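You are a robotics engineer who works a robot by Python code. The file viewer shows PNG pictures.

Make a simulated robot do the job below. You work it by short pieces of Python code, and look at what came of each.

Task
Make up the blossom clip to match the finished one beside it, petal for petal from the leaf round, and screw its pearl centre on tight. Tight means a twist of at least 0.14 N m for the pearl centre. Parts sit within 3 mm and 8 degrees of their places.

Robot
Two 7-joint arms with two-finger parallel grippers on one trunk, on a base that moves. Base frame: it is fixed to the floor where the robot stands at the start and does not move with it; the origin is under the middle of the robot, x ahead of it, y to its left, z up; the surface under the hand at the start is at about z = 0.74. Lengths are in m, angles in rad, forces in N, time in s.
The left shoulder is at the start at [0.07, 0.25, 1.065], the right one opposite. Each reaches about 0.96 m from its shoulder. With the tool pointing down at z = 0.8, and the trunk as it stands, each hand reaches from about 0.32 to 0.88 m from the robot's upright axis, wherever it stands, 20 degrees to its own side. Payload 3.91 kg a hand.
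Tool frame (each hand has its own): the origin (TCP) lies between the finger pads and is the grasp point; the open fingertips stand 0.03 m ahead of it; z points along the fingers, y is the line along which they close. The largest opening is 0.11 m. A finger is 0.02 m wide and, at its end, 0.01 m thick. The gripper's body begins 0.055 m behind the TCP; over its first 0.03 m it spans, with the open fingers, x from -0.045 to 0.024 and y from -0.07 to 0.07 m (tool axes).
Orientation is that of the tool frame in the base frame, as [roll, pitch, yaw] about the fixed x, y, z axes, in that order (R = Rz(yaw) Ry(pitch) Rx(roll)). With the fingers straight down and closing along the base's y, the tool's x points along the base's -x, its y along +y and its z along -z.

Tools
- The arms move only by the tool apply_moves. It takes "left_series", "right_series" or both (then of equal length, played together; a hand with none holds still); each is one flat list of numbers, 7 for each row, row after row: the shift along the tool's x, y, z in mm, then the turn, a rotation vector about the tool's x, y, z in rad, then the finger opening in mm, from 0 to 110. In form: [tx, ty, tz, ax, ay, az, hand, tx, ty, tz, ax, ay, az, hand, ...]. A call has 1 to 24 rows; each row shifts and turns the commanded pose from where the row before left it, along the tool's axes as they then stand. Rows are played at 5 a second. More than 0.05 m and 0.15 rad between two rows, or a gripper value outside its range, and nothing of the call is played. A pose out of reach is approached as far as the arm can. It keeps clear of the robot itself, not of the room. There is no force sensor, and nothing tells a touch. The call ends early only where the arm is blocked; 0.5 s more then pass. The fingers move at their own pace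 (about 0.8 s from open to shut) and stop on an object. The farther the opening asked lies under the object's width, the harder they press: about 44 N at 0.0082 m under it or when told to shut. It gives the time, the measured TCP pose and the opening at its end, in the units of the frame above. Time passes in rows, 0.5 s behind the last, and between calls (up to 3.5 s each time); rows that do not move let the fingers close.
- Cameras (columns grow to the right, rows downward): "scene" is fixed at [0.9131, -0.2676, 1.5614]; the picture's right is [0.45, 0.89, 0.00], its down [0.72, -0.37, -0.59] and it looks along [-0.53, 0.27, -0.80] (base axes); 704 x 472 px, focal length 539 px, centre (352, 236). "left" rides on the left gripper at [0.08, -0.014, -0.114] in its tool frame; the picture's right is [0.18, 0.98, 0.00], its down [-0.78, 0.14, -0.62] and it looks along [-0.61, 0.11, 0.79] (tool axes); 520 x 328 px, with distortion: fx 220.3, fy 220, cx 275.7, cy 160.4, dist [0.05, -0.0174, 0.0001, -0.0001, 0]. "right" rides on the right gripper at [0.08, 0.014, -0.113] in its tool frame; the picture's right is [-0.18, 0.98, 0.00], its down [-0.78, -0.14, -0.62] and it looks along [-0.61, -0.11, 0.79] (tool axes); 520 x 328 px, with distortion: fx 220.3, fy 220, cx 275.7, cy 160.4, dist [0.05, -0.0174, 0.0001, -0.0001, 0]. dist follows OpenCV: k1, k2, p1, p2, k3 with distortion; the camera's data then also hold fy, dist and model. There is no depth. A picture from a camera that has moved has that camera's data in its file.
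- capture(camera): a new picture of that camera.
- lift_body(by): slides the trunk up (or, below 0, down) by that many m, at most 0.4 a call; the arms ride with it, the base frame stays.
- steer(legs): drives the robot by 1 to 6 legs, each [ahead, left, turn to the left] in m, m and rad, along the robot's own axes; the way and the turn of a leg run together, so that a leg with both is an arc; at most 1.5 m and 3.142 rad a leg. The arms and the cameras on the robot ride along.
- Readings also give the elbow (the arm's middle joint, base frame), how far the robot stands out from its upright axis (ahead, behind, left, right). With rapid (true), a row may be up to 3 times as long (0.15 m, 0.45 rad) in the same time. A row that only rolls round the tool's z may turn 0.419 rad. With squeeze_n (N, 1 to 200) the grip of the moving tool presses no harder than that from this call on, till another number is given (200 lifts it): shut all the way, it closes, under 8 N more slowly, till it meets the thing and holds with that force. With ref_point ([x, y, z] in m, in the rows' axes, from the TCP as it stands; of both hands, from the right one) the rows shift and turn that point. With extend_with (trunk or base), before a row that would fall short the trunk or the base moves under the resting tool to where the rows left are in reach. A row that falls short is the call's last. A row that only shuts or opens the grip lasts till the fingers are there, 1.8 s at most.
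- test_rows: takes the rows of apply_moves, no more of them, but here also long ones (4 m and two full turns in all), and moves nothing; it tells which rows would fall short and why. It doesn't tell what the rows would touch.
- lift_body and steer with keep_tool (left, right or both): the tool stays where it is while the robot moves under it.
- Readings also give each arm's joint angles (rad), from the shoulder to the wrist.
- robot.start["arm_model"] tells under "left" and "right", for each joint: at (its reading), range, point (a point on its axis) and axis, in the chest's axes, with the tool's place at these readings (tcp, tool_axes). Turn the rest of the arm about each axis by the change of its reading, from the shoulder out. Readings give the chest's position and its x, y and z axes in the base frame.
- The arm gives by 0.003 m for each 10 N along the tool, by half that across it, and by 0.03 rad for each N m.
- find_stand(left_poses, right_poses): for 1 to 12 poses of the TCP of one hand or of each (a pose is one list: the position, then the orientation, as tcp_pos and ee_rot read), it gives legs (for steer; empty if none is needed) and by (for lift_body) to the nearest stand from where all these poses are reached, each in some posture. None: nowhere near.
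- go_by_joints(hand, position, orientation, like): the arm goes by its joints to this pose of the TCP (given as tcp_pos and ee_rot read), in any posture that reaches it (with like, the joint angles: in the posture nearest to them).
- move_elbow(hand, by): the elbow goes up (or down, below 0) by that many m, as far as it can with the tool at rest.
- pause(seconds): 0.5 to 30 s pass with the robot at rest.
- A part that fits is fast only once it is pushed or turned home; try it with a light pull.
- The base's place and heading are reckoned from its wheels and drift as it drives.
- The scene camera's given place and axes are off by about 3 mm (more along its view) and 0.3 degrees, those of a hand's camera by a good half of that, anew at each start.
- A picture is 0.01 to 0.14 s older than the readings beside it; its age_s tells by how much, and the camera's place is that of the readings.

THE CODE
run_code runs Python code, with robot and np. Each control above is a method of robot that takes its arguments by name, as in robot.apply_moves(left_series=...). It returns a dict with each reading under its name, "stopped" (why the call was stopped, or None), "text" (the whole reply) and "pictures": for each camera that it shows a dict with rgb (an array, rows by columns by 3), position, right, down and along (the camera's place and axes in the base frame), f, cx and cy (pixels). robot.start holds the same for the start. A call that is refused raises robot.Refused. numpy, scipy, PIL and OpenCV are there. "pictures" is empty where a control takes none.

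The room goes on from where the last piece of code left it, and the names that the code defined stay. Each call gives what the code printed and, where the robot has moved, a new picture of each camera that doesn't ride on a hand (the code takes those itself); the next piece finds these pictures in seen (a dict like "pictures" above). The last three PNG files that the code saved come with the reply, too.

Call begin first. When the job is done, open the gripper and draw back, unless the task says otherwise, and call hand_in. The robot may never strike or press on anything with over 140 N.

Request:
begin()

```text
The code runs in /workdir/runs/start0.
t: 0.0
left_tcp_pos: [0.4987, 0.2273, 1.0104]
left_ee_rot: [3.14, -0.001, 3.14]
left_width: 0.1101
left_joint angles: [1.459, 0.822, -1.037, 2.011, 1.696, -2.011, 1.196]
left_elbow: [0.3533, 0.5314, 1.0439]
right_tcp_pos: [0.4769, -0.1519, 1.0202]
right_ee_rot: [-3.142, -0.001, -3.14]
right_width: 0.11
right_joint angles: [1.499, 0.651, -1.063, 2.035, -1.408, 2.011, -1.735]
right_elbow: [0.3979, -0.4796, 1.0504]
trunk travel left (down, up): [-0.5, 0.44]
robot x, y, heading: [-0.0027, 0.0024, -0.007]
stands out: [0.551, 0.29, 0.614, 0.56]
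chest position: [0.0046, 0.0006, 1.0639]
chest axes: [[1.0, 0.0, -0.0039], [0.0, 1.0, -0.0003], [0.0039, 0.0003, 1.0]]
at 0 s; pictures: scene
```

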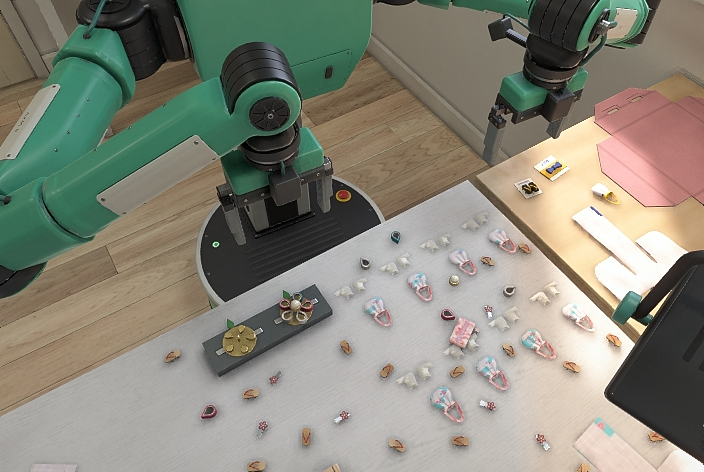

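```python
from PIL import Image
import cv2, json
print(robot.start.keys())
print(robot.start['text'])
print(robot.start['arm_model'])
sc=robot.start['pictures']['scene']
print({k:v for k,v in sc.items() if k!='rgb'})
Image.fromarray(sc['rgb'][180:472,140:640]).resize((1500,876),Image.LANCZOS).save('s.png')
for c in ['left','right']:
    r=robot.capture(camera=c)
    p=r['pictures'][c]
    print({k:v for k,v in p.items() if k!='rgb'})
    Image.fromarray(p['rgb']).resize((1040,656),Image.LANCZOS).save(c+'.png')
```

```text
dict_keys(['stopped', 'text', 't', 'left_tcp_pos', 'left_ee_rot', 'left_width', 'left_joint angles', 'left_elbow', 'right_tcp_pos', 'right_ee_rot', 'right_width', 'right_joint angles', 'right_elbow', 'trunk travel left (down, up)', 'robot x, y, heading', 'stands out', 'chest position', 'chest axes', 'pictures', 'arm_model'])
t: 0.0
left_tcp_pos: [0.4987, 0.2273, 1.0104]
left_ee_rot: [3.14, -0.001, 3.14]
left_width: 0.1101
left_joint angles: [1.459, 0.822, -1.037, 2.011, 1.696, -2.011, 1.196]
left_elbow: [0.3533, 0.5314, 1.0439]
right_tcp_pos: [0.4769, -0.1519, 1.0202]
right_ee_rot: [-3.142, -0.001, -3.14]
right_width: 0.11
right_joint angles: [1.499, 0.651, -1.063, 2.035, -1.408, 2.011, -1.735]
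right_elbow: [0.3979, -0.4796, 1.0504]
trunk travel left (down, up): [-0.5, 0.44]
robot x, y, heading: [-0.0027, 0.0024, -0.007]
stands out: [0.551, 0.29, 0.614, 0.56]
chest position: [0.0046, 0.0006, 1.0639]
chest axes: [[1.0, 0.0, -0.0039], [0.0, 1.0, -0.0003], [0.0039, 0.0003, 1.0]]
{'left': {'at': [1.45857, 0.82257, -1.03603, 2.01062, 1.69716, -2.01079, 1.19538], 'range': [[-1.15192, 2.96706], [-0.40143, 2.56563], [-2.56563, 2.56563], [0.03491, 2.51327], [-2.86234, 2.86234], [-2.00713, 2.00713], [-3.00197, 3.00197]], 'point': [[0.0659, 0.1741, 0.0006], [0.0659, 0.2497, 0.0007], [0.147, 0.3377, -0.0082], [0.3501, 0.5312, -0.0199], [0.4071, 0.4398, 0.0331], [0.4899, 0.228, 0.1407], [0.4902, 0.228, 0.0857]], 'axis': [[0.0, -1.0, -0.0003], [0.1082, -0.0003, 0.9941], [-0.6763, -0.733, 0.0734], [0.2782, -0.3464, -0.8959], [-0.3291, 0.8419, -0.4277], [-0.9302, -0.3669, -0.0064], [-0.0067, -0.0005, 1.0]], 'slides': [False, False, False, False, False, False, False], 'tcp': [0.4911, 0.2281, -0.0493], 'tool_axes': [[-1.0, -0.0004, -0.0067], [-0.0004, 1.0, 0.0005], [0.0067, 0.0005, -1.0]]}, 'right': {'at': [1.49924, 0.65048, -1.06221, 2.03523, -1.40778, 2.01062, -1.73556], 'range': [[-1.15192, 2.96706], [-0.40143, 2.56563], [-2.56563, 2.56563], [0.03491, 2.51327], [-2.86234, 2.86234], [-2.00713, 2.00713], [-3.00197, 3.00197]], 'point': [[0.0659, -0.1747, 0.0005], [0.0659, -0.2503, 0.0005], [0.1612, -0.323, -0.006], [0.3947, -0.4786, -0.0121], [0.4312, -0.3776, 0.0415], [0.4678, -0.153, 0.1489], [0.4682, -0.153, 0.0939]], 'axis': [[0.0, -1.0, -0.0003], [-0.0676, 0.0003, -0.9977], [0.794, -0.6056, -0.054], [-0.2352, -0.3878, 0.8912], [0.1457, 0.8925, 0.4268], [-0.9864, 0.1642, -0.0067], [0.0068, 0.0, -1.0]], 'slides': [False, False, False, False, False, False, False], 'tcp': [0.4691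, -0.153, -0.0411], 'tool_axes': [[-1.0, 0.0001, -0.0068], [0.0001, 1.0, 0.0], [0.0068, 0.0, -1.0]]}}
{'position': array([ 0.9131, -0.2676,  1.5614]), 'right': array([0.4546, 0.8907, 0.    ]), 'down': array([ 0.716 , -0.3655, -0.5948]), 'along': array([-0.5298,  0.2704, -0.8039]), 'f': 539.1, 'cx': 352.0, 'cy': 236.0, 'age_s': 0.041}
{'position': array([0.4203, 0.2125, 1.1262]), 'right': array([-1.788e-01,  9.839e-01,  9.000e-04]), 'down': array([0.7762, 0.1405, 0.6147]), 'along': array([ 0.6047,  0.1106, -0.7888]), 'f': 220.3, 'cx': 275.7, 'cy': 160.4, 'fy': 220.0, 'dist': array([ 0.05  , -0.0174,  0.0001, -0.0001,  0.    ]), 'model': 'radial', 'age_s': 0.03}
{'position': array([ 0.3977, -0.1382,  1.132 ]), 'right': array([ 0.1777,  0.9841, -0.0023]), 'down': array([ 0.7766, -0.1388,  0.6145]), 'along': array([ 0.6043, -0.111 , -0.7889]), 'f': 220.3, 'cx': 275.7, 'cy': 160.4, 'fy': 220.0, 'dist': array([ 0.05  , -0.0174,  0.0001, -0.0001,  0.    ]), 'model': 'radial', 'age_s': 0.023}
at 0 s; pictures: s.png, left.png, right.png
```

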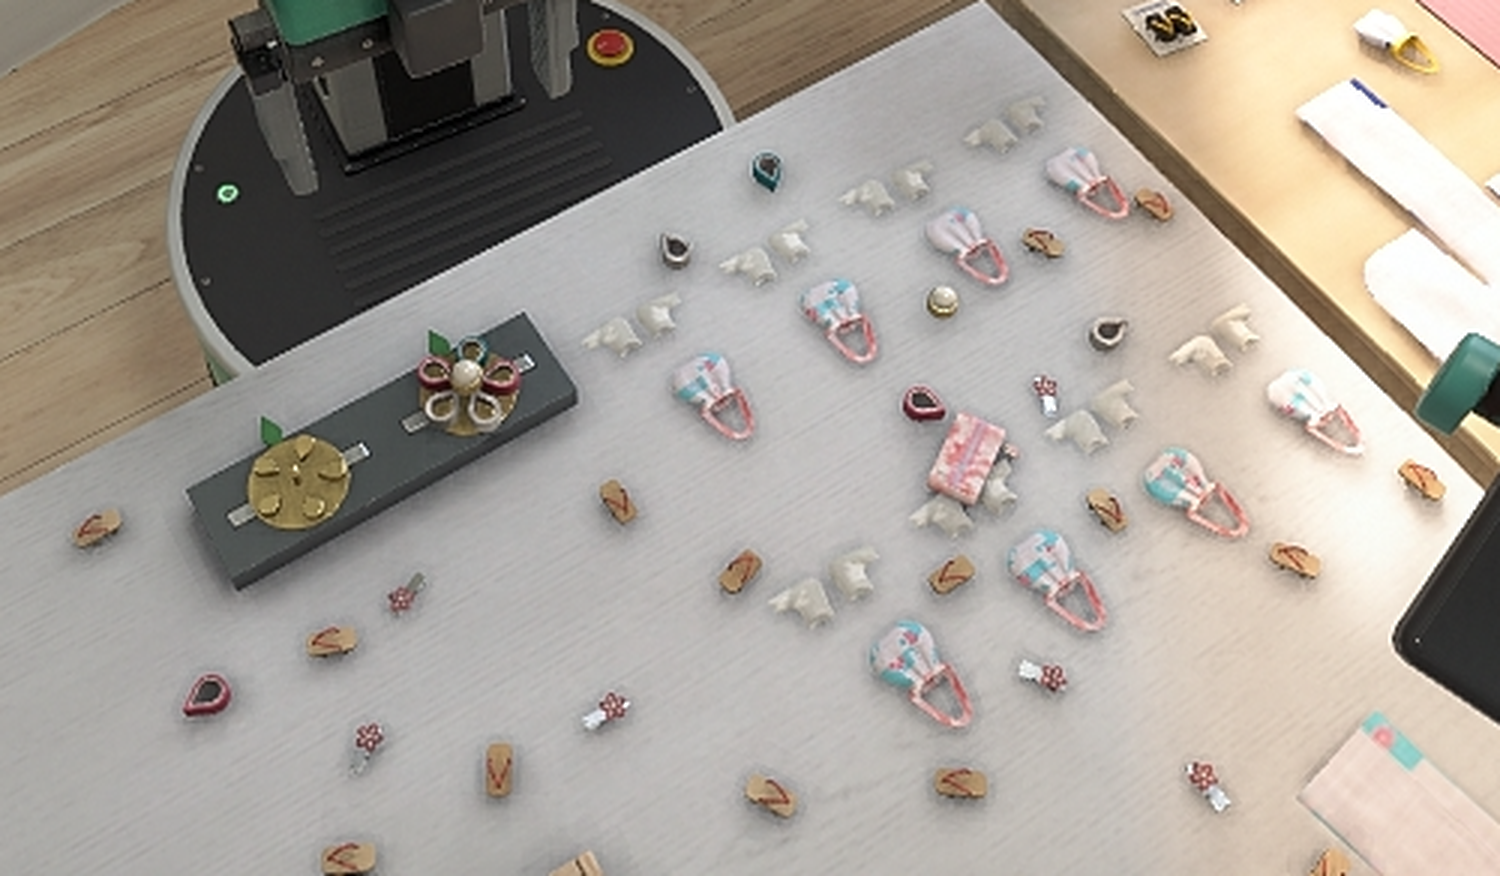

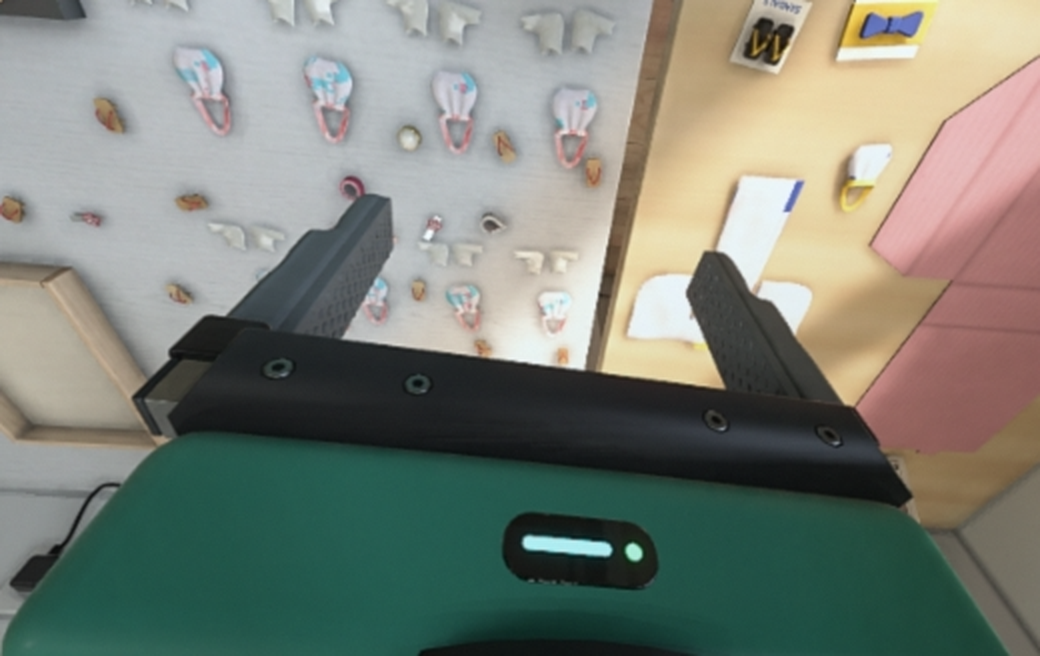

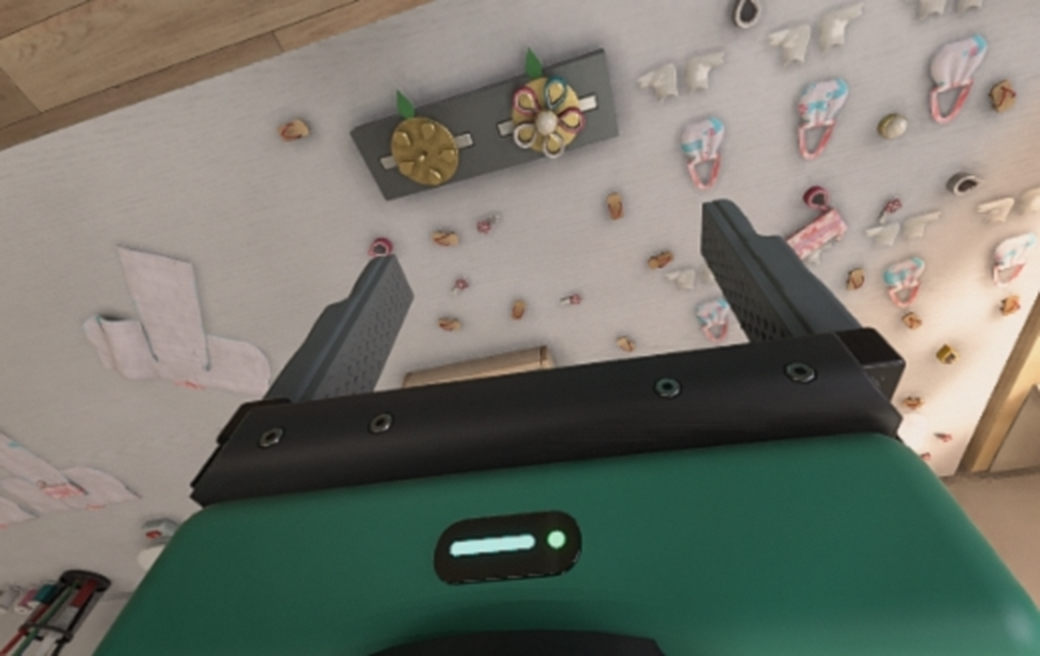

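```python
from scipy.spatial.transform import Rotation as Rot
import time
np.set_printoptions(precision=4,suppress=True)
ST={'last':robot.start}
def upd(r):
    ST['last']={**ST['last'],**{k:v for k,v in r.items() if k!='pictures'}}
    return r
def pose(h):
    r=ST['last']
    return np.array(r[h+'_tcp_pos']),Rot.from_euler('xyz',r[h+'_ee_rot']).as_matrix()
def Kd(p):
    K=np.array([[p['f'],0,p['cx']],[0,p.get('fy',p['f']),p['cy']],[0,0,1.]])
    return K,np.array(p.get('dist',np.zeros(5)),float)
def camR(p):
    M=np.array([p['right'],p['down'],p['along']]).T
    U,S,Vt=np.linalg.svd(M);return U@Vt
def ray(p,uv):
    K,d=Kd(p)
    n=cv2.undistortPoints(np.array(uv,float).reshape(-1,1,2),K,d).reshape(-1,2)
    v=np.c_[n,np.ones(len(n))]@camR(p).T
    return v/np.linalg.norm(v,axis=1)[:,None]
def onz(p,uv,z):
    v=ray(p,uv);o=np.array(p['position'])
    out=o+v*((z-o[2])/v[:,2])[:,None]
    return out[0] if len(out)==1 else out
def proj(p,X):
    K,d=Kd(p);X=np.array(X,float).reshape(-1,3)
    Xc=(X-p['position'])@camR(p)
    return cv2.projectPoints(Xc,np.zeros(3),np.zeros(3),K,d)[0].reshape(-1,2)
def tri(obs):
    A=np.zeros((3,3));b=np.zeros(3)
    for p,uv in obs:
        v=ray(p,uv)[0];M=np.eye(3)-np.outer(v,v);A+=M;b+=M@p['position']
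    X=np.linalg.solve(A,b)
    return X,[np.round(proj(p,X)[0]-uv,2) for p,uv in obs]
PICS=[]
def cap(c):
    r=robot.capture(camera=c);upd(r)
    p=r['pictures'][c];p['cam']=c
    if c!='scene':p['pose']=pose(c)
    PICS.append(p);p['id']=len(PICS)-1
    return p
def crop(p,box=None,s=3,name='v.png',grid=False):
    im=p['rgb']
    if box is None: box=(0,0,im.shape[1],im.shape[0])
    I=Image.fromarray(im).crop(box);I=I.resize((int(I.width*s),int(I.height*s)),Image.BICUBIC)
    if name:I.save(name)
    return I
r=robot.capture(camera='scene');print(r.keys())
def s2(u,v): return (140+u/3-0.33,180+v/3-0.33)
for n,uv in dict(base=(297,478),model=(467,376),crimA=(207,694),crimB=(924,402),whiteA=(675,248),whiteB=(1107,331),teal=(767,168),pearl=(942,298)).items():
    print(n,onz(sc,s2(*uv),0.75))
crop(sc,(195,275,345,385),9,'s.png')
```

```text
dict_keys(['stopped', 'text', 'taken', 'pictures'])
base [ 0.4811 -0.2558  0.75  ]
model [ 0.4651 -0.1477  0.75  ]
crimA [ 0.5727 -0.3368  0.75  ]
crimB [0.5976 0.0752 0.75  ]
whiteA [ 0.4415 -0.0012  0.75  ]
whiteB [0.6068 0.1953 0.75  ]
teal [0.4146 0.078  0.75  ]
pearl [0.5443 0.1224 0.75  ]
at 0 s; pictures: s.png
```

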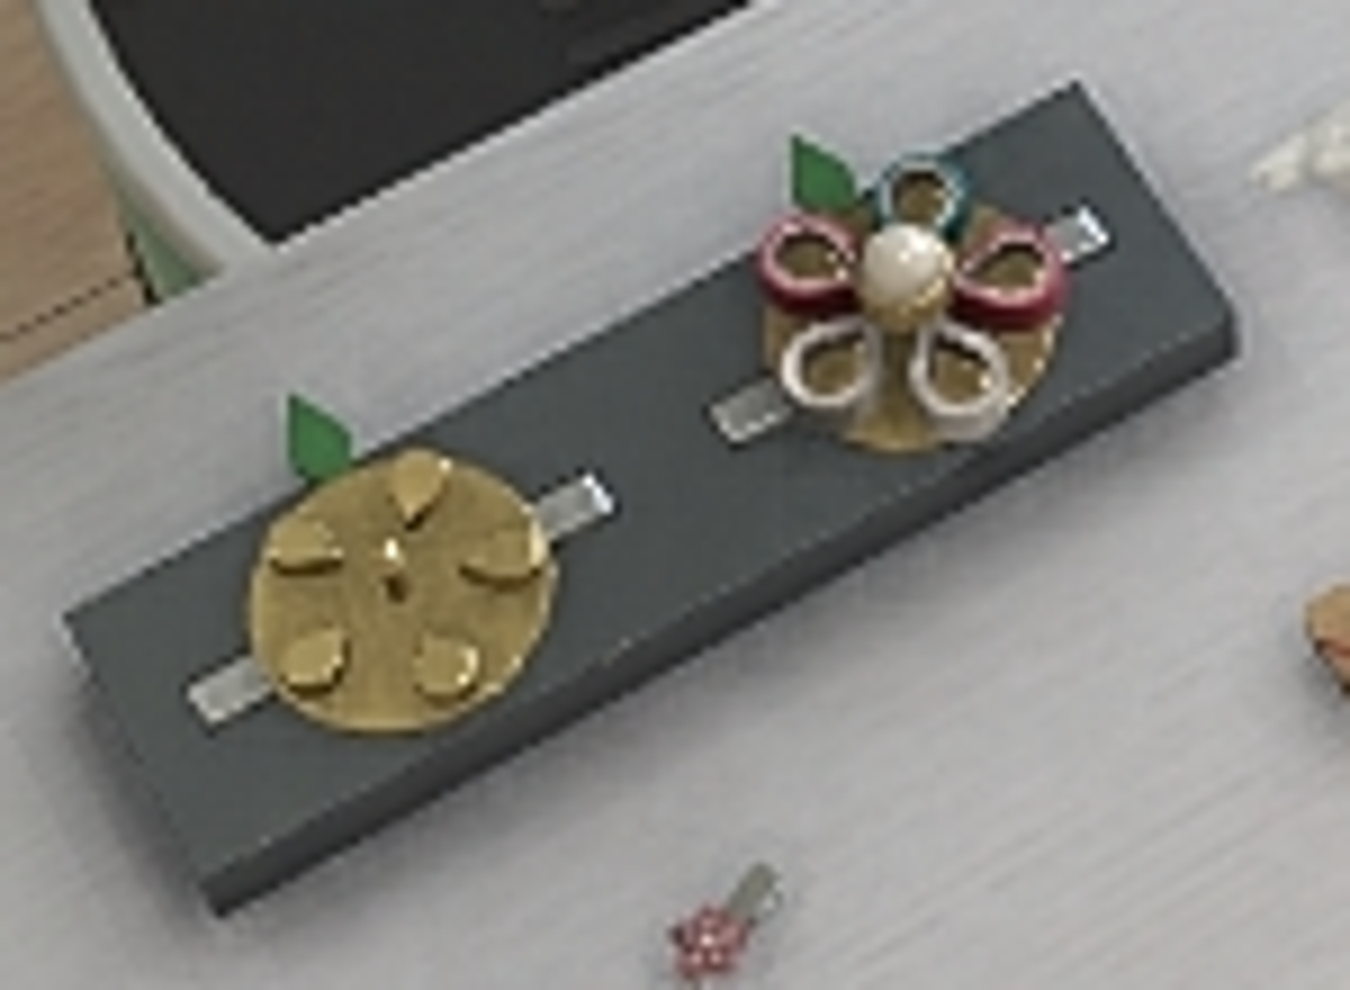

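```python
CMD={h:pose(h) for h in ['left','right']}
GRIP={'left':110.,'right':110.}
def Rdown(yaw=0.,pitch=0.,roll=0.):
    # yaw in deg about base z from the standard pose; pitch about tool y; roll about tool x
    R0=np.diag([-1.,1,-1])
    return Rot.from_euler('z',yaw,degrees=True).as_matrix()@R0@Rot.from_euler('yx',[pitch,roll],degrees=True).as_matrix()
def mkrows(P0,R0,P1,R1,g,step=0.04,astep=0.13,nmin=1):
    rv=Rot.from_matrix(R0.T@R1).as_rotvec()
    n=int(max(nmin,np.ceil(np.linalg.norm(P1-P0)/step-1e-9),np.ceil(np.linalg.norm(rv)/astep-1e-9)))
    rows=[];R=R0.copy();dR=Rot.from_rotvec(rv/n).as_matrix()
    for i in range(n):
        rows.append(list(R.T@(P1-P0)/n*1000)+list(rv/n)+[g]);R=R@dR
    return rows
def play(h,rows,**kw):
    for i in range(0,len(rows),24):
        r=upd(robot.apply_moves(**{h+'_series':[float(x) for row in rows[i:i+24] for x in row]},**kw))
        if r['stopped']:
            print('STOPPED',r['stopped']);print(r['text']);CMD[h]=pose(h);return r
    return r
def err(h):
    P,R=pose(h)
    return (P-CMD[h][0])*1000,np.degrees(Rot.from_matrix(R@CMD[h][1].T).as_rotvec())
def go(h,P=None,R=None,g=None,step=0.04,astep=0.13,nmin=1,hold=0,v=True,**kw):
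    P0,R0=CMD[h]
    P=P0 if P is None else np.array(P,float);R=R0 if R is None else R
    if g is not None:GRIP[h]=float(g)
    rows=mkrows(P0,R0,P,R,GRIP[h],step,astep,nmin)+[[0]*6+[GRIP[h]]]*hold
    CMD[h]=(P.copy(),R.copy())
    r=play(h,rows,**kw)
    if v:
        e=err(h);print(h,'t',r['t'],'pos',pose(h)[0],'err mm',np.round(e[0],2),'deg',np.round(e[1],2),'w',r[h+'_width'])
    return r
r=go('right',[0.50,-0.21,0.87],Rdown(0))
print(r['text']);print(r['pictures'].keys())
p=cap('right');crop(p,None,2,'a.png')
```

```text
right t 2.2 pos [ 0.4977 -0.2114  0.8709] err mm [-2.3 -1.4  0.9] deg [0.02 0.06 0.09] w 0.11
t: 2.2
left_tcp_pos: [0.4985, 0.227, 1.0105]
left_ee_rot: [3.14, -0.001, 3.14]
left_width: 0.1101
left_joint angles: [1.445, 0.824, -1.033, 2.014, 1.689, -2.009, 1.196]
left_elbow: [0.3557, 0.5322, 1.0446]
right_tcp_pos: [0.4977, -0.2114, 0.8709]
right_ee_rot: [-3.142, -0.001, -3.14]
right_width: 0.11
right_joint angles: [1.391, 0.876, -1.37, 2.075, -1.644, 1.679, -1.958]
right_elbow: [0.3374, -0.5466, 1.0246]
right joints allow a turn about the tool's z of: [4.887, -1.047]
trunk travel left (down, up): [-0.5, 0.44]
robot x, y, heading: [-0.0027, 0.0024, -0.007]
stands out: [0.551, 0.29, 0.614, 0.619]
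chest position: [0.0038, -0.0, 1.0677]
chest axes: [[1.0, 0.0, -0.0038], [0.0, 1.0, -0.0001], [0.0038, 0.0001, 1.0]]
dict_keys([])
at 2 s; pictures: scene, a.png
```

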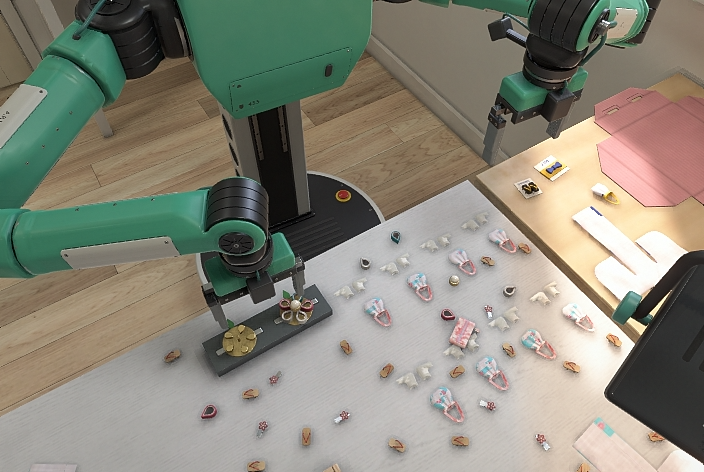

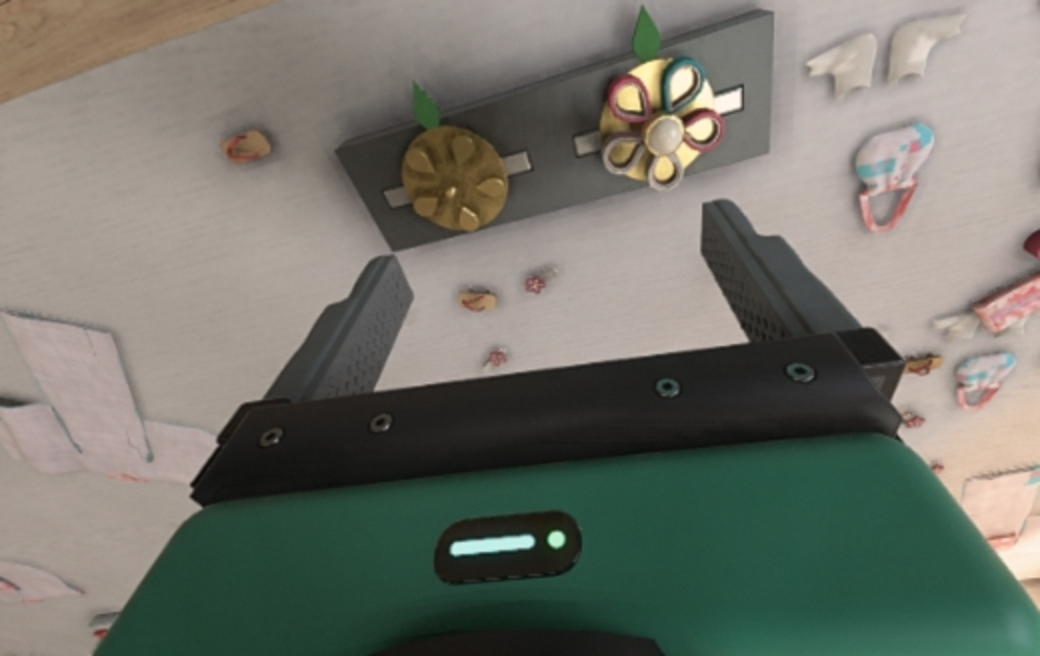

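```python
p0=robot.start
pa=PICS[0]
def s9(u,v): return (195+u/9-0.44,275+v/9-0.44)
def h2(u,v): return (u/2-0.25,v/2-0.25)
for n,a,b in [('leaf1',(293,393),(415,80)),('leaf2',(794,135),(641,5)),('pearl',(905,262),(664,134)),('jigc1',(62,618),(335,152)),('jigc2',(1078,80),(773,12)),('jigc3',(1238,318),(770,153)),('jigc4',(205,882),(393,252)),('stud',(392,548),(451,192))]:
    print(n,tri([(sc,s9(*a)),(pa,h2(*b))]))
r=upd(robot.pause(seconds=1));print(pose('right')[0],err('right'))
```

```text
leaf1 (array([ 0.4444, -0.2616,  0.7655]), [array([-1.01, -0.05]), array([1.97, 0.42])])
leaf2 (array([ 0.4354, -0.161 ,  0.7633]), [array([-2.12,  1.14]), array([ 5.22, -1.26])])
pearl (array([ 0.4807, -0.1561,  0.7816]), [array([-2.29,  1.34]), array([ 5.18, -0.98])])
jigc1 (array([ 0.467 , -0.3125,  0.7625]), [array([-0.54, -0.11]), array([1.  , 0.23])])
jigc2 (array([ 0.4476, -0.1069,  0.7587]), [array([-1.82,  1.79]), array([ 6.06, -2.6 ])])
jigc3 (array([ 0.5069, -0.1009,  0.7568]), [array([-1.6 ,  1.49]), array([ 4.17, -1.12])])
jigc4 (array([ 0.5243, -0.307 ,  0.7604]), [array([-1.4 , -0.09]), array([2.02, 0.2 ])])
stud (array([ 0.4898, -0.2572,  0.78  ]), [array([-1.62,  0.06]), array([2.73, 0.26])])
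[ 0.4976 -0.2115  0.8709] (array([-2.4, -1.5,  0.9]), array([0.0233, 0.0573, 0.0912]))
at 3 s; pictures: scene
```

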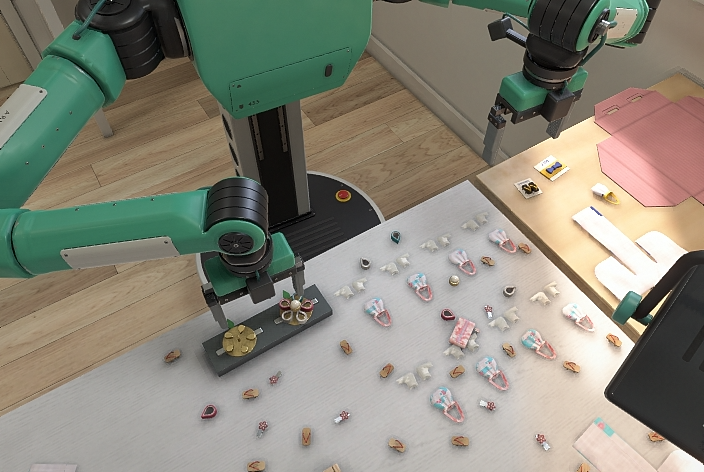

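```python
def look(h,T,yaw,pitch=0,off=(0.035,0,0.075),roll=0,**kw):
    # put the point T at tool coords off
    R=Rdown(yaw,pitch,roll)
    P=np.array(T)-R@np.array(off)
    go(h,P,R,**kw)
    return cap(h)
def around(p,X,half=50,s=6,name=None):
    u,v=proj(p,X)[0];u=int(round(u));v=int(round(v))
    return crop(p,(u-half,v-half,u+half,v+half),s,name)
def sheet(ims,name,cols=3):
    w=max(i.width for i in ims);h=max(i.height for i in ims)
    rows=(len(ims)+cols-1)//cols
    S=Image.new('RGB',(w*min(cols,len(ims)),h*rows))
    for k,i in enumerate(ims):S.paste(i,((k%cols)*w,(k//cols)*h))
    S.save(name)
B=np.array([0.49,-0.257,0.765]);M=np.array([0.48,-0.156,0.765])
a=look('right',B,0,off=(0.02,0,0.065))
b=look('right',M,0,off=(0.02,0,0.065))
sheet([around(a,B,65,6),around(b,M,65,6)],'a.png')
crop(b,None,2,'b.png')
```

```text
right t 4.1 pos [ 0.5077 -0.2566  0.8307] err mm [-2.3  0.4  0.7] deg [0.02 0.17 0.09] w 0.11
right t 5.2 pos [ 0.497  -0.1537  0.8296] err mm [-3.   2.3 -0.4] deg [-0.09  0.06  0.09] w 0.11
at 5 s; pictures: scene, a.png, b.png
```

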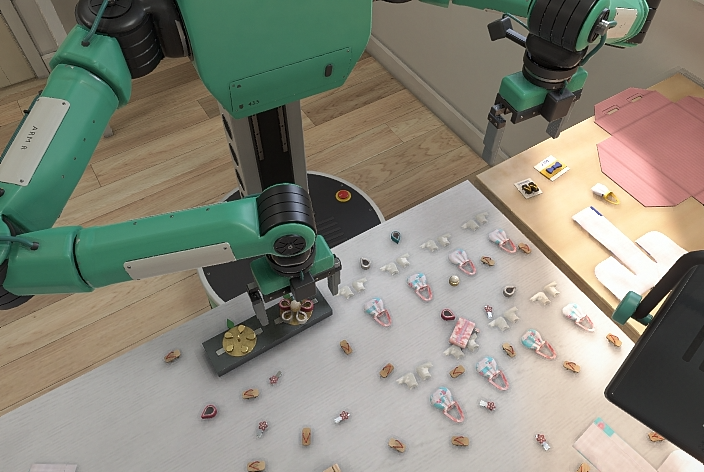

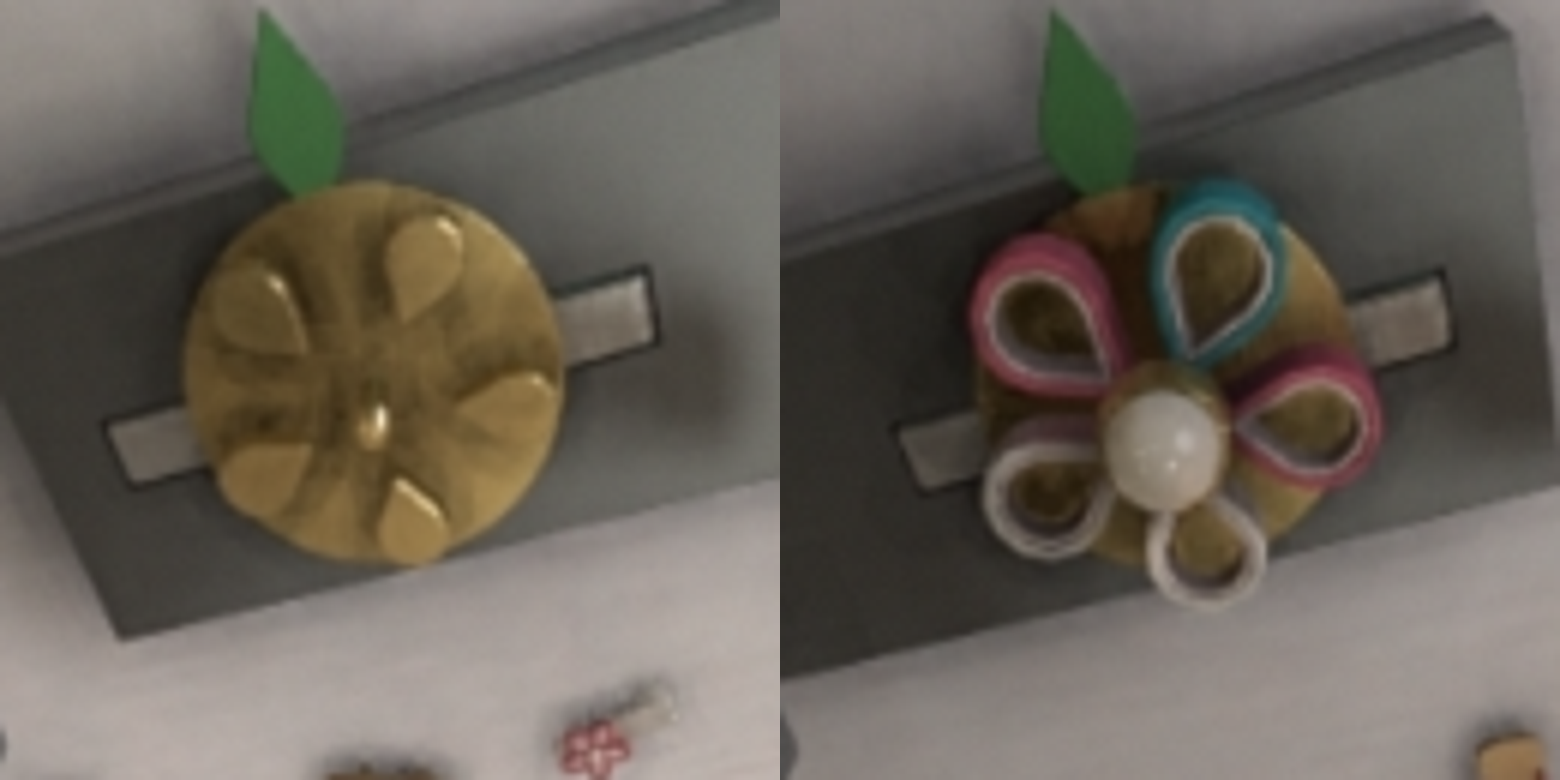

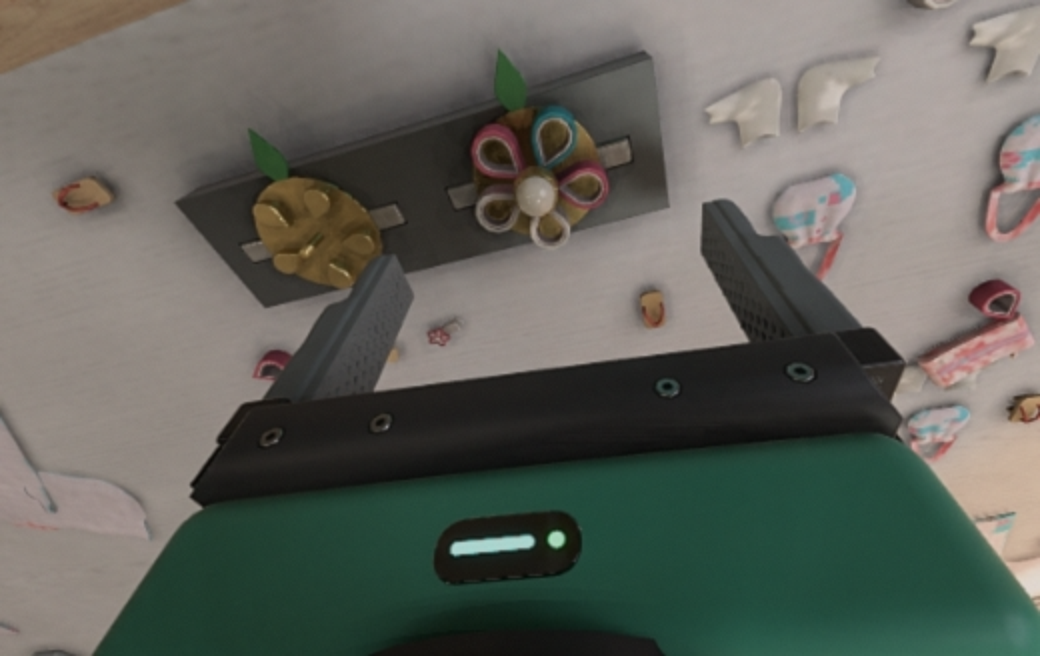

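```python
ims=[]
def chk(h,P,R):
    rows=mkrows(*CMD[h],np.array(P),R,GRIP[h],step=1,astep=1.5)
    return robot.test_rows(**{h+'_series':[float(x) for row in rows for x in row]})['text']
R=Rdown(0,-30);print(chk('right',M-R@np.array([0.03,0,0.08]),R))
go('right',CMD['right'][0]+[0,0,0.015])
V=[]
for T,yaw,pitch in [(M,0,-30),(B,0,-30),(B,-45,-15),(M,-45,-15)]:
    p=look('right',T,yaw,pitch,off=(0.025,0,0.08));V.append(p)
    ims.append(around(p,T,55,5))
sheet(ims,'a.png',2)
```

```text
every row is in reach
right t 5.9 pos [ 0.4986 -0.154   0.8458] err mm [-1.4  2.   0.8] deg [0.02 0.06 0.09] w 0.11
right t 7.3 pos [ 0.4596 -0.156   0.847 ] err mm [-2.05  0.    0.22] deg [-0.03  0.09  0.01] w 0.11
right t 8.4 pos [ 0.4661 -0.2584  0.8469] err mm [-5.55 -1.4   0.12] deg [0.03 0.21 0.05] w 0.11
right t 10.2 pos [ 0.4911 -0.2613  0.8508] err mm [-1.33 -1.87  2.06] deg [ 0.05 -0.15 -0.37] w 0.11
right t 11.3 pos [ 0.4826 -0.1575  0.8492] err mm [0.17 0.93 0.46] deg [-0.07 -0.11 -0.4 ] w 0.11
at 11 s; pictures: scene, a.png
```

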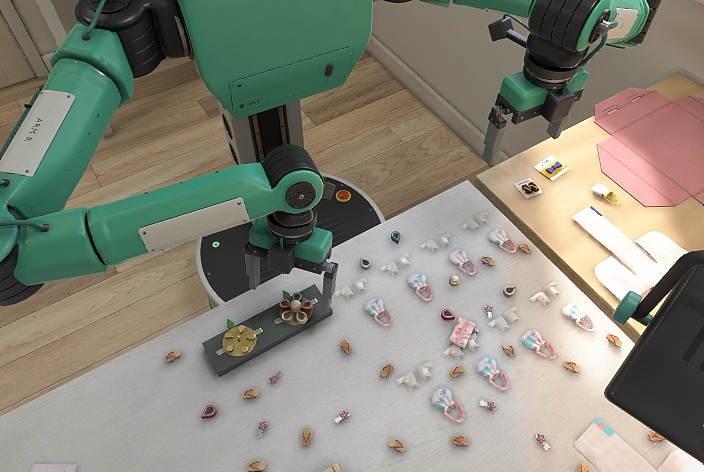

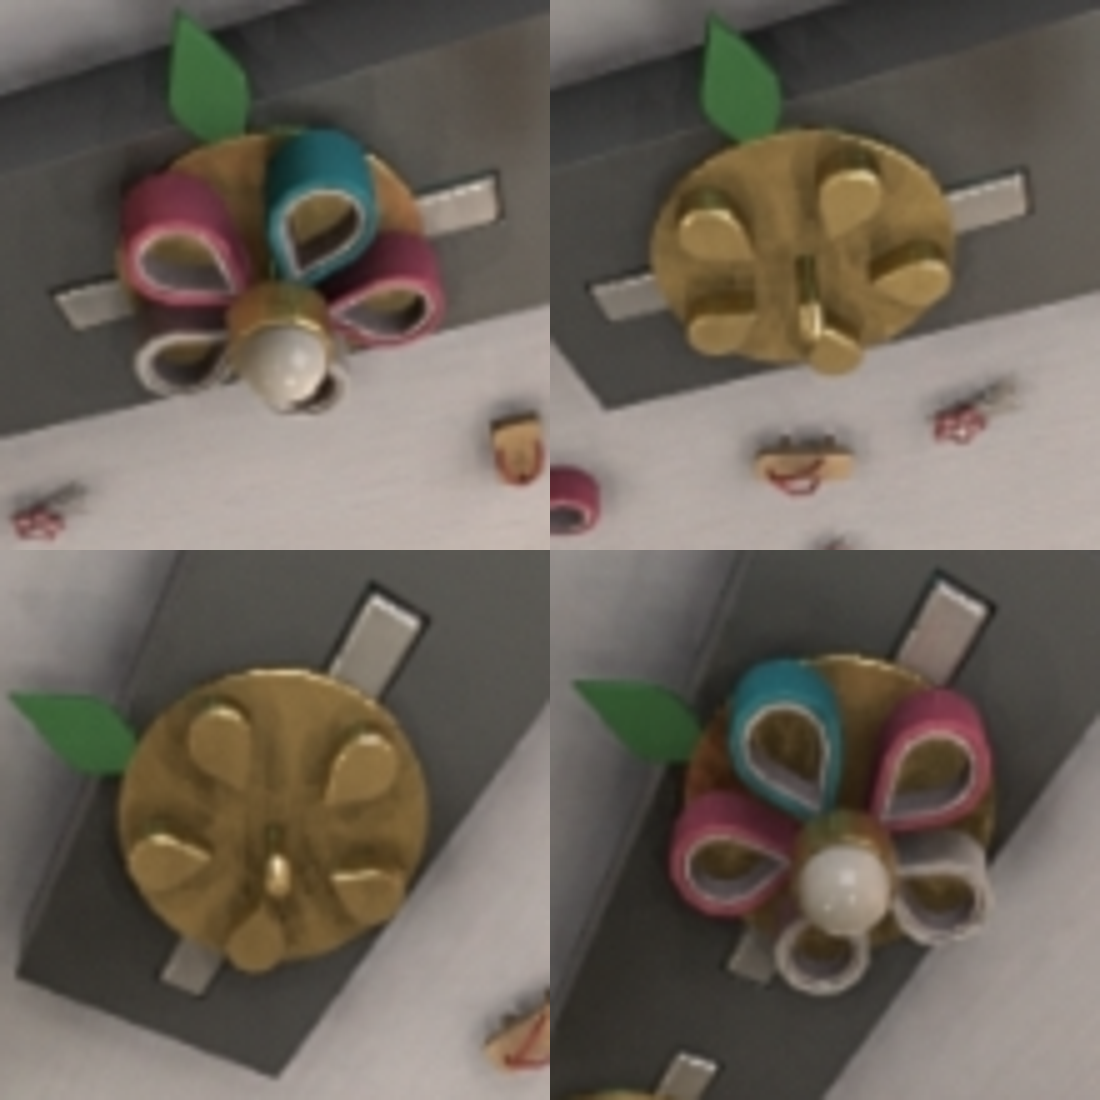

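```python
ims=[]
for T,yaw,pitch in [(M,-95,-10),(B,-95,-10),(B,-140,0),(B,-185,0),(M,-185,0),(M,-140,0)]:
    R=Rdown(yaw,pitch);t=chk('right',T-R@np.array([0.025,0,0.08]),R)
    if 'every row' not in t: print(yaw,t);continue
    p=look('right',T,yaw,pitch,off=(0.025,0,0.08));V.append(p)
    ims.append(around(p,T,55,5))
sheet(ims,'a.png',3)
print(ST['last']['text'])
```

```text
right t 13.1 pos [ 0.4786 -0.1662  0.8485] err mm [-0.46  0.49  0.37] deg [ 0.21  0.07 -0.33] w 0.11
right t 14.2 pos [ 0.491  -0.266   0.8488] err mm [1.94 1.69 0.67] deg [ 0.22  0.18 -0.24] w 0.11
right t 15.9 pos [ 0.4708 -0.273   0.8451] err mm [-0.05  0.07  0.1 ] deg [-0.08  0.15 -0.35] w 0.11
right t 17.6 pos [ 0.4647 -0.2548  0.8464] err mm [-0.4   0.02  1.4 ] deg [-0.23  0.37 -0.16] w 0.11
right t 18.7 pos [ 0.4505 -0.1553  0.8472] err mm [-4.6  -1.48  2.2 ] deg [-0.32  0.03  0.02] w 0.11
right t 20.6 pos [ 0.4617 -0.173   0.8454] err mm [ 0.85 -0.93  0.4 ] deg [-0.06  0.4   0.05] w 0.11
taken
at 21 s; pictures: scene, a.png
```

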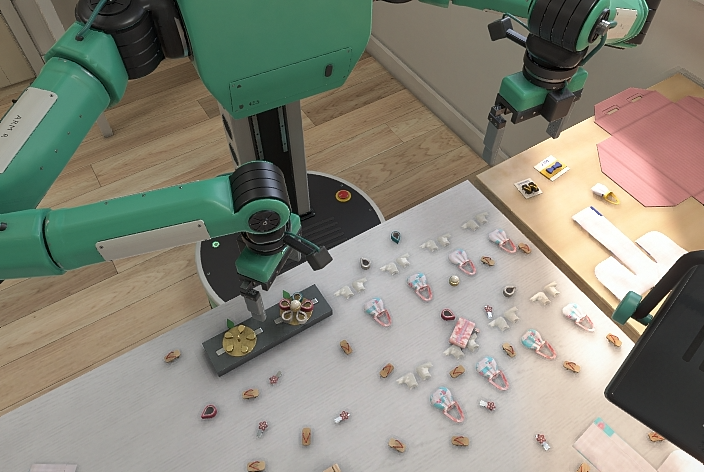

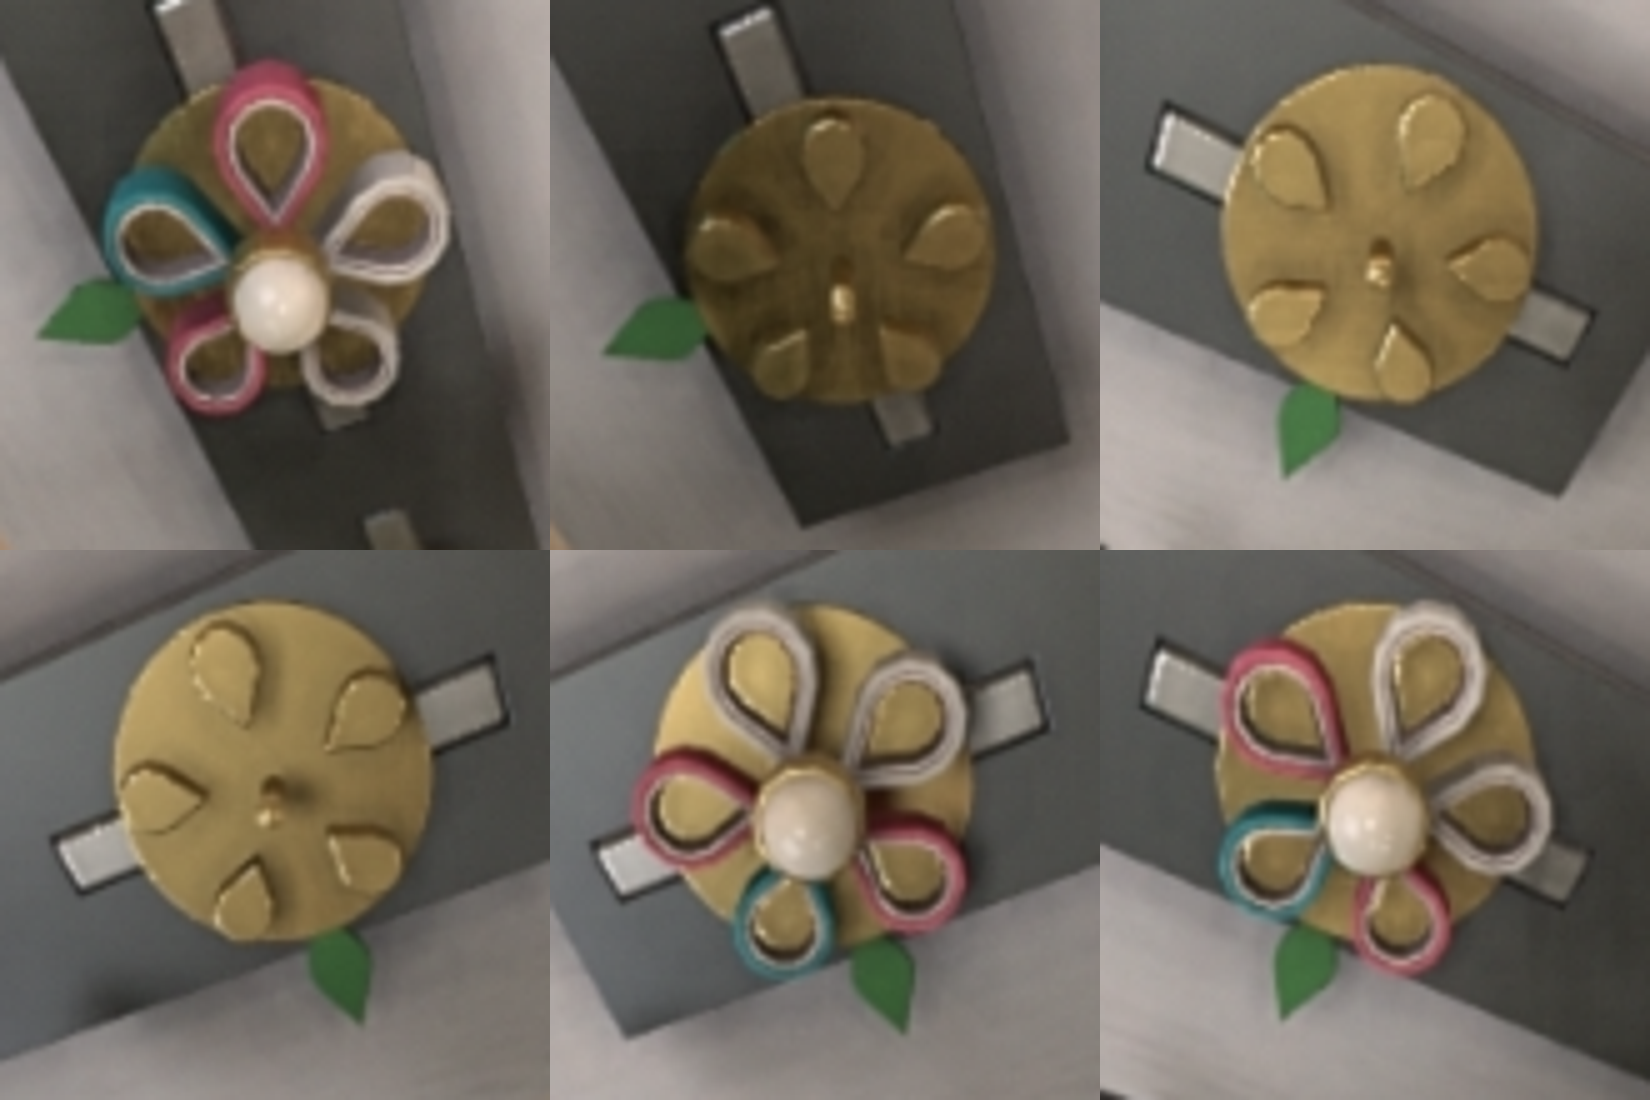

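```python
def wait(s=1.0,h='right',v=True):
    r=upd(robot.pause(seconds=s))
    if v:
        e=err(h);print('  wait t',r['t'],'pos',pose(h)[0],'err',np.round(e[0],2),np.round(e[1],2),'w',r[h+'_width'],'chest',r['chest position'])
    return r
wait(1);wait(1)
R=Rdown(-140,0)
go('right',B-R@np.array([0.025,0,0.08]),R)
print(ST['last']['chest position'])
for i in range(5):wait(0.5)
go('right',M-R@np.array([0.025,0,0.08]),R,step=0.015)
for i in range(4):wait(0.5)
print(ST['last']['text'])
```

```text
wait t 21.6 pos [ 0.4617 -0.1725  0.8456] err [ 0.85 -0.43  0.6 ] [-0.15  0.32 -0.07] w 0.11 chest [0.0037, 0.0004, 1.0684]
  wait t 22.6 pos [ 0.4617 -0.1725  0.8455] err [ 0.85 -0.43  0.5 ] [-0.15  0.32 -0.07] w 0.11 chest [0.0037, 0.0004, 1.0684]
right t 23.6 pos [ 0.4687 -0.2778  0.8433] err mm [-2.15 -4.73 -1.7 ] deg [ 0.05  0.34 -0.07] w 0.11
[0.0038, -0.0008, 1.0702]
  wait t 24.1 pos [ 0.4687 -0.2775  0.8434] err [-2.15 -4.43 -1.6 ] [-0.15  0.32 -0.07] w 0.11 chest [0.0039, -0.0006, 1.0702]
  wait t 24.6 pos [ 0.4688 -0.2774  0.8434] err [-2.05 -4.33 -1.6 ] [-0.15  0.32 -0.07] w 0.11 chest [0.004, -0.0006, 1.0702]
  wait t 25.1 pos [ 0.4688 -0.2773  0.8434] err [-2.05 -4.23 -1.6 ] [-0.15  0.32 -0.07] w 0.11 chest [0.004, -0.0006, 1.0702]
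  wait t 25.6 pos [ 0.4688 -0.2773  0.8434] err [-2.05 -4.23 -1.6 ] [-0.15  0.32 -0.07] w 0.11 chest [0.004, -0.0006, 1.0702]
  wait t 26.1 pos [ 0.4688 -0.2773  0.8434] err [-2.05 -4.23 -1.6 ] [-0.15  0.32 -0.07] w 0.11 chest [0.004, -0.0006, 1.0702]
right t 28.1 pos [ 0.4612 -0.1727  0.8454] err mm [ 0.35 -0.63  0.4 ] deg [-0.15  0.32 -0.07] w 0.11
  wait t 28.6 pos [ 0.4613 -0.1726  0.8454] err [ 0.45 -0.53  0.4 ] [-0.15  0.32 -0.07] w 0.11 chest [0.0038, -0.0004, 1.0747]
  wait t 29.1 pos [ 0.4613 -0.1727  0.8454] err [ 0.45 -0.63  0.4 ] [-0.15  0.32 -0.07] w 0.11 chest [0.0038, -0.0004, 1.0747]
  wait t 29.6 pos [ 0.4613 -0.1727  0.8454] err [ 0.45 -0.63  0.4 ] [-0.15  0.32 -0.07] w 0.11 chest [0.0038, -0.0004, 1.0747]
  wait t 30.1 pos [ 0.4613 -0.1727  0.8454] err [ 0.45 -0.63  0.4 ] [-0.15  0.32 -0.07] w 0.11 chest [0.0038, -0.0004, 1.0747]
t: 30.1
left_tcp_pos: [0.4987, 0.2273, 1.0115]
left_ee_rot: [3.14, -0.001, 3.14]
left_width: 0.1101
left_joint angles: [1.431, 0.826, -1.031, 2.021, 1.677, -2.002, 1.192]
left_elbow: [0.3531, 0.5305, 1.0499]
right_tcp_pos: [0.4613, -0.1727, 0.8454]
right_ee_rot: [-3.14, 0.006, 0.697]
right_width: 0.11
right_joint angles: [1.372, 0.815, -1.456, 2.164, -1.7, 1.625, 0.642]
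right_elbow: [0.3544, -0.5309, 1.022]
trunk travel left (down, up): [-0.511, 0.429]
robot x, y, heading: [-0.0027, 0.0024, -0.007]
stands out: [0.559, 0.29, 0.614, 0.6]
chest position: [0.0038, -0.0004, 1.0747]
chest axes: [[1.0, 0.0, -0.0037], [0.0, 1.0, -0.0001], [0.0037, 0.0001, 1.0]]
at 30 s; pictures: scene
```

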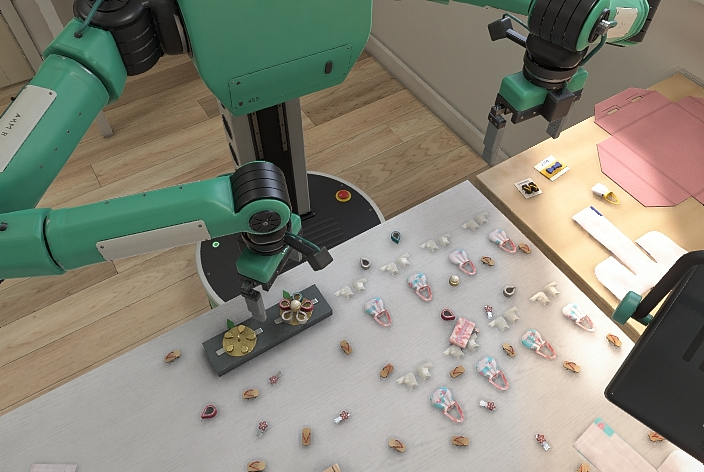

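```python
from scipy.optimize import least_squares
from scipy.ndimage import map_coordinates, gaussian_filter
# nominal camera in the tool frame
def camtool(p):
    P,R=p['pose']
    return R.T@(p['position']-P),R.T@camR(p)
for p in PICS[:6]:
    t,Rc=camtool(p);print(t,Rot.from_matrix(Rc).as_rotvec(),p['age_s'])
r=robot.capture(camera='right');print(r['taken'])
```

```text
[ 0.079   0.0133 -0.1121] [-0.4801 -0.5777  1.6827] 0.039
[ 0.0812  0.0151 -0.1139] [-0.4837 -0.577   1.6803] 0.049
[ 0.0786  0.0146 -0.1128] [-0.4807 -0.5788  1.6799] 0.033
[ 0.0789  0.015  -0.1119] [-0.4835 -0.5806  1.6788] 0.033
[ 0.0798  0.0151 -0.1115] [-0.484  -0.5769  1.6771] 0.049
[ 0.079   0.0147 -0.1115] [-0.4805 -0.5758  1.6799] 0.049
at 30 s; pictures: none, as the robot has not moved
```

```python
for i in range(2):
    p=cap('right');t,Rc=camtool(p);print(t,Rot.from_matrix(Rc).as_rotvec(),p['position'],p['along'])
    wait(0.5)
def go2(h,P=None,R=None,g=None,step=0.03,astep=0.13,v=True,**kw):
    # long move, with a slow last part
    P0,R0=CMD[h]
    P=P0 if P is None else np.array(P,float);R=R0 if R is None else R
    if g is not None:GRIP[h]=float(g)
    rv=Rot.from_matrix(R0.T@R).as_rotvec();D=np.linalg.norm(P-P0);A=np.linalg.norm(rv)
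    n=int(max(1,np.ceil(1.57*D/step),np.ceil(1.57*A/astep)))
    if D>0.002 or A>0.02:n=max(n,3)
    if D>0.01 or A>0.1:n=max(n,5)
    s=(1-np.cos(np.linspace(0,np.pi,n+1)))/2
    rows=[]
    for i in range(n):
        Ri=R0@Rot.from_rotvec(rv*s[i]).as_matrix();d=s[i+1]-s[i]
        rows.append(list(Ri.T@(P-P0)*d*1000)+list(rv*d)+[GRIP[h]])
    rows+=[[0]*6+[GRIP[h]]]*2
    CMD[h]=(P.copy(),R.copy())
    r=play(h,rows,**kw)
    if v:
        e=err(h);print(h,'t',r['t'],'pos',pose(h)[0],'err mm',np.round(e[0],2),'deg',np.round(e[1],2),'w',r[h+'_width'])
    return r
def look(h,T,yaw,pitch=0,off=(0.025,0,0.08),roll=0,**kw):
    R=Rdown(yaw,pitch,roll)
    go2(h,np.array(T)-R@np.array(off),R,**kw)
    wait(0.5,h,v=False)
    p=cap(h);return p
W=[];ims=[]
for T,yaw,pitch in [(M,-185,0),(B,-185,0),(B,-230,0),(B,-140,0),(B,-95,-15),(M,-95,-15)]:
    p=look('right',T,yaw,pitch);W.append(p);t,Rc=camtool(p);print('   ',t,Rot.from_matrix(Rc).as_rotvec())
```

```text
[ 0.0799  0.0147 -0.1112] [-0.4814 -0.5762  1.6789] [ 0.5326 -0.1324  0.9561] [-0.5381 -0.3061 -0.7854]
  wait t 30.6 pos [ 0.4613 -0.1727  0.8454] err [ 0.45 -0.63  0.4 ] [-0.15  0.32 -0.07] w 0.11 chest [0.0038, -0.0004, 1.0747]
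[ 0.0798  0.0146 -0.1111] [-0.4814 -0.5762  1.6788] [ 0.5325 -0.1324  0.956 ] [-0.5381 -0.3061 -0.7853]
  wait t 31.1 pos [ 0.4613 -0.1727  0.8454] err [ 0.45 -0.63  0.4 ] [-0.15  0.32 -0.07] w 0.11 chest [0.0038, -0.0004, 1.0747]
right t 33.7 pos [ 0.4535 -0.1538  0.8449] err mm [-1.6   0.02 -0.1 ] deg [-0.02  0.17  0.02] w 0.11
    [ 0.0811  0.0152 -0.1124] [-0.483  -0.58    1.6778]
right t 35.9 pos [ 0.4653 -0.2552  0.8463] err mm [ 0.2  -0.38  1.3 ] deg [0.11 0.16 0.07] w 0.11
    [ 0.0793  0.0155 -0.1124] [-0.4825 -0.5791  1.6777]
right t 38.9 pos [ 0.4716 -0.2386  0.8453] err mm [-2.33 -0.75  0.3 ] deg [-0.23 -0.08  0.1 ] w 0.11
    [ 0.0811  0.0137 -0.1122] [-0.4841 -0.5781  1.6804]
right t 43.7 pos [ 0.468  -0.2731  0.845 ] err mm [-2.85 -0.03  0.  ] deg [ 0.01  0.31 -0.07] w 0.11
    [ 0.0805  0.0149 -0.1124] [-0.4821 -0.576   1.6777]
right t 46.8 pos [ 0.4896 -0.2595  0.8475] err mm [-0.1   0.93 -1.24] deg [-0.07  0.04 -0.33] w 0.11
    [ 0.0799  0.0144 -0.1125] [-0.4813 -0.5776  1.679 ]
right t 49.0 pos [ 0.4789 -0.161   0.8497] err mm [-0.8  -1.57  0.96] deg [-0.12  0.1  -0.4 ] w 0.11
    [ 0.0803  0.0148 -0.1127] [-0.4811 -0.5798  1.6787]
at 50 s; pictures: scene
```

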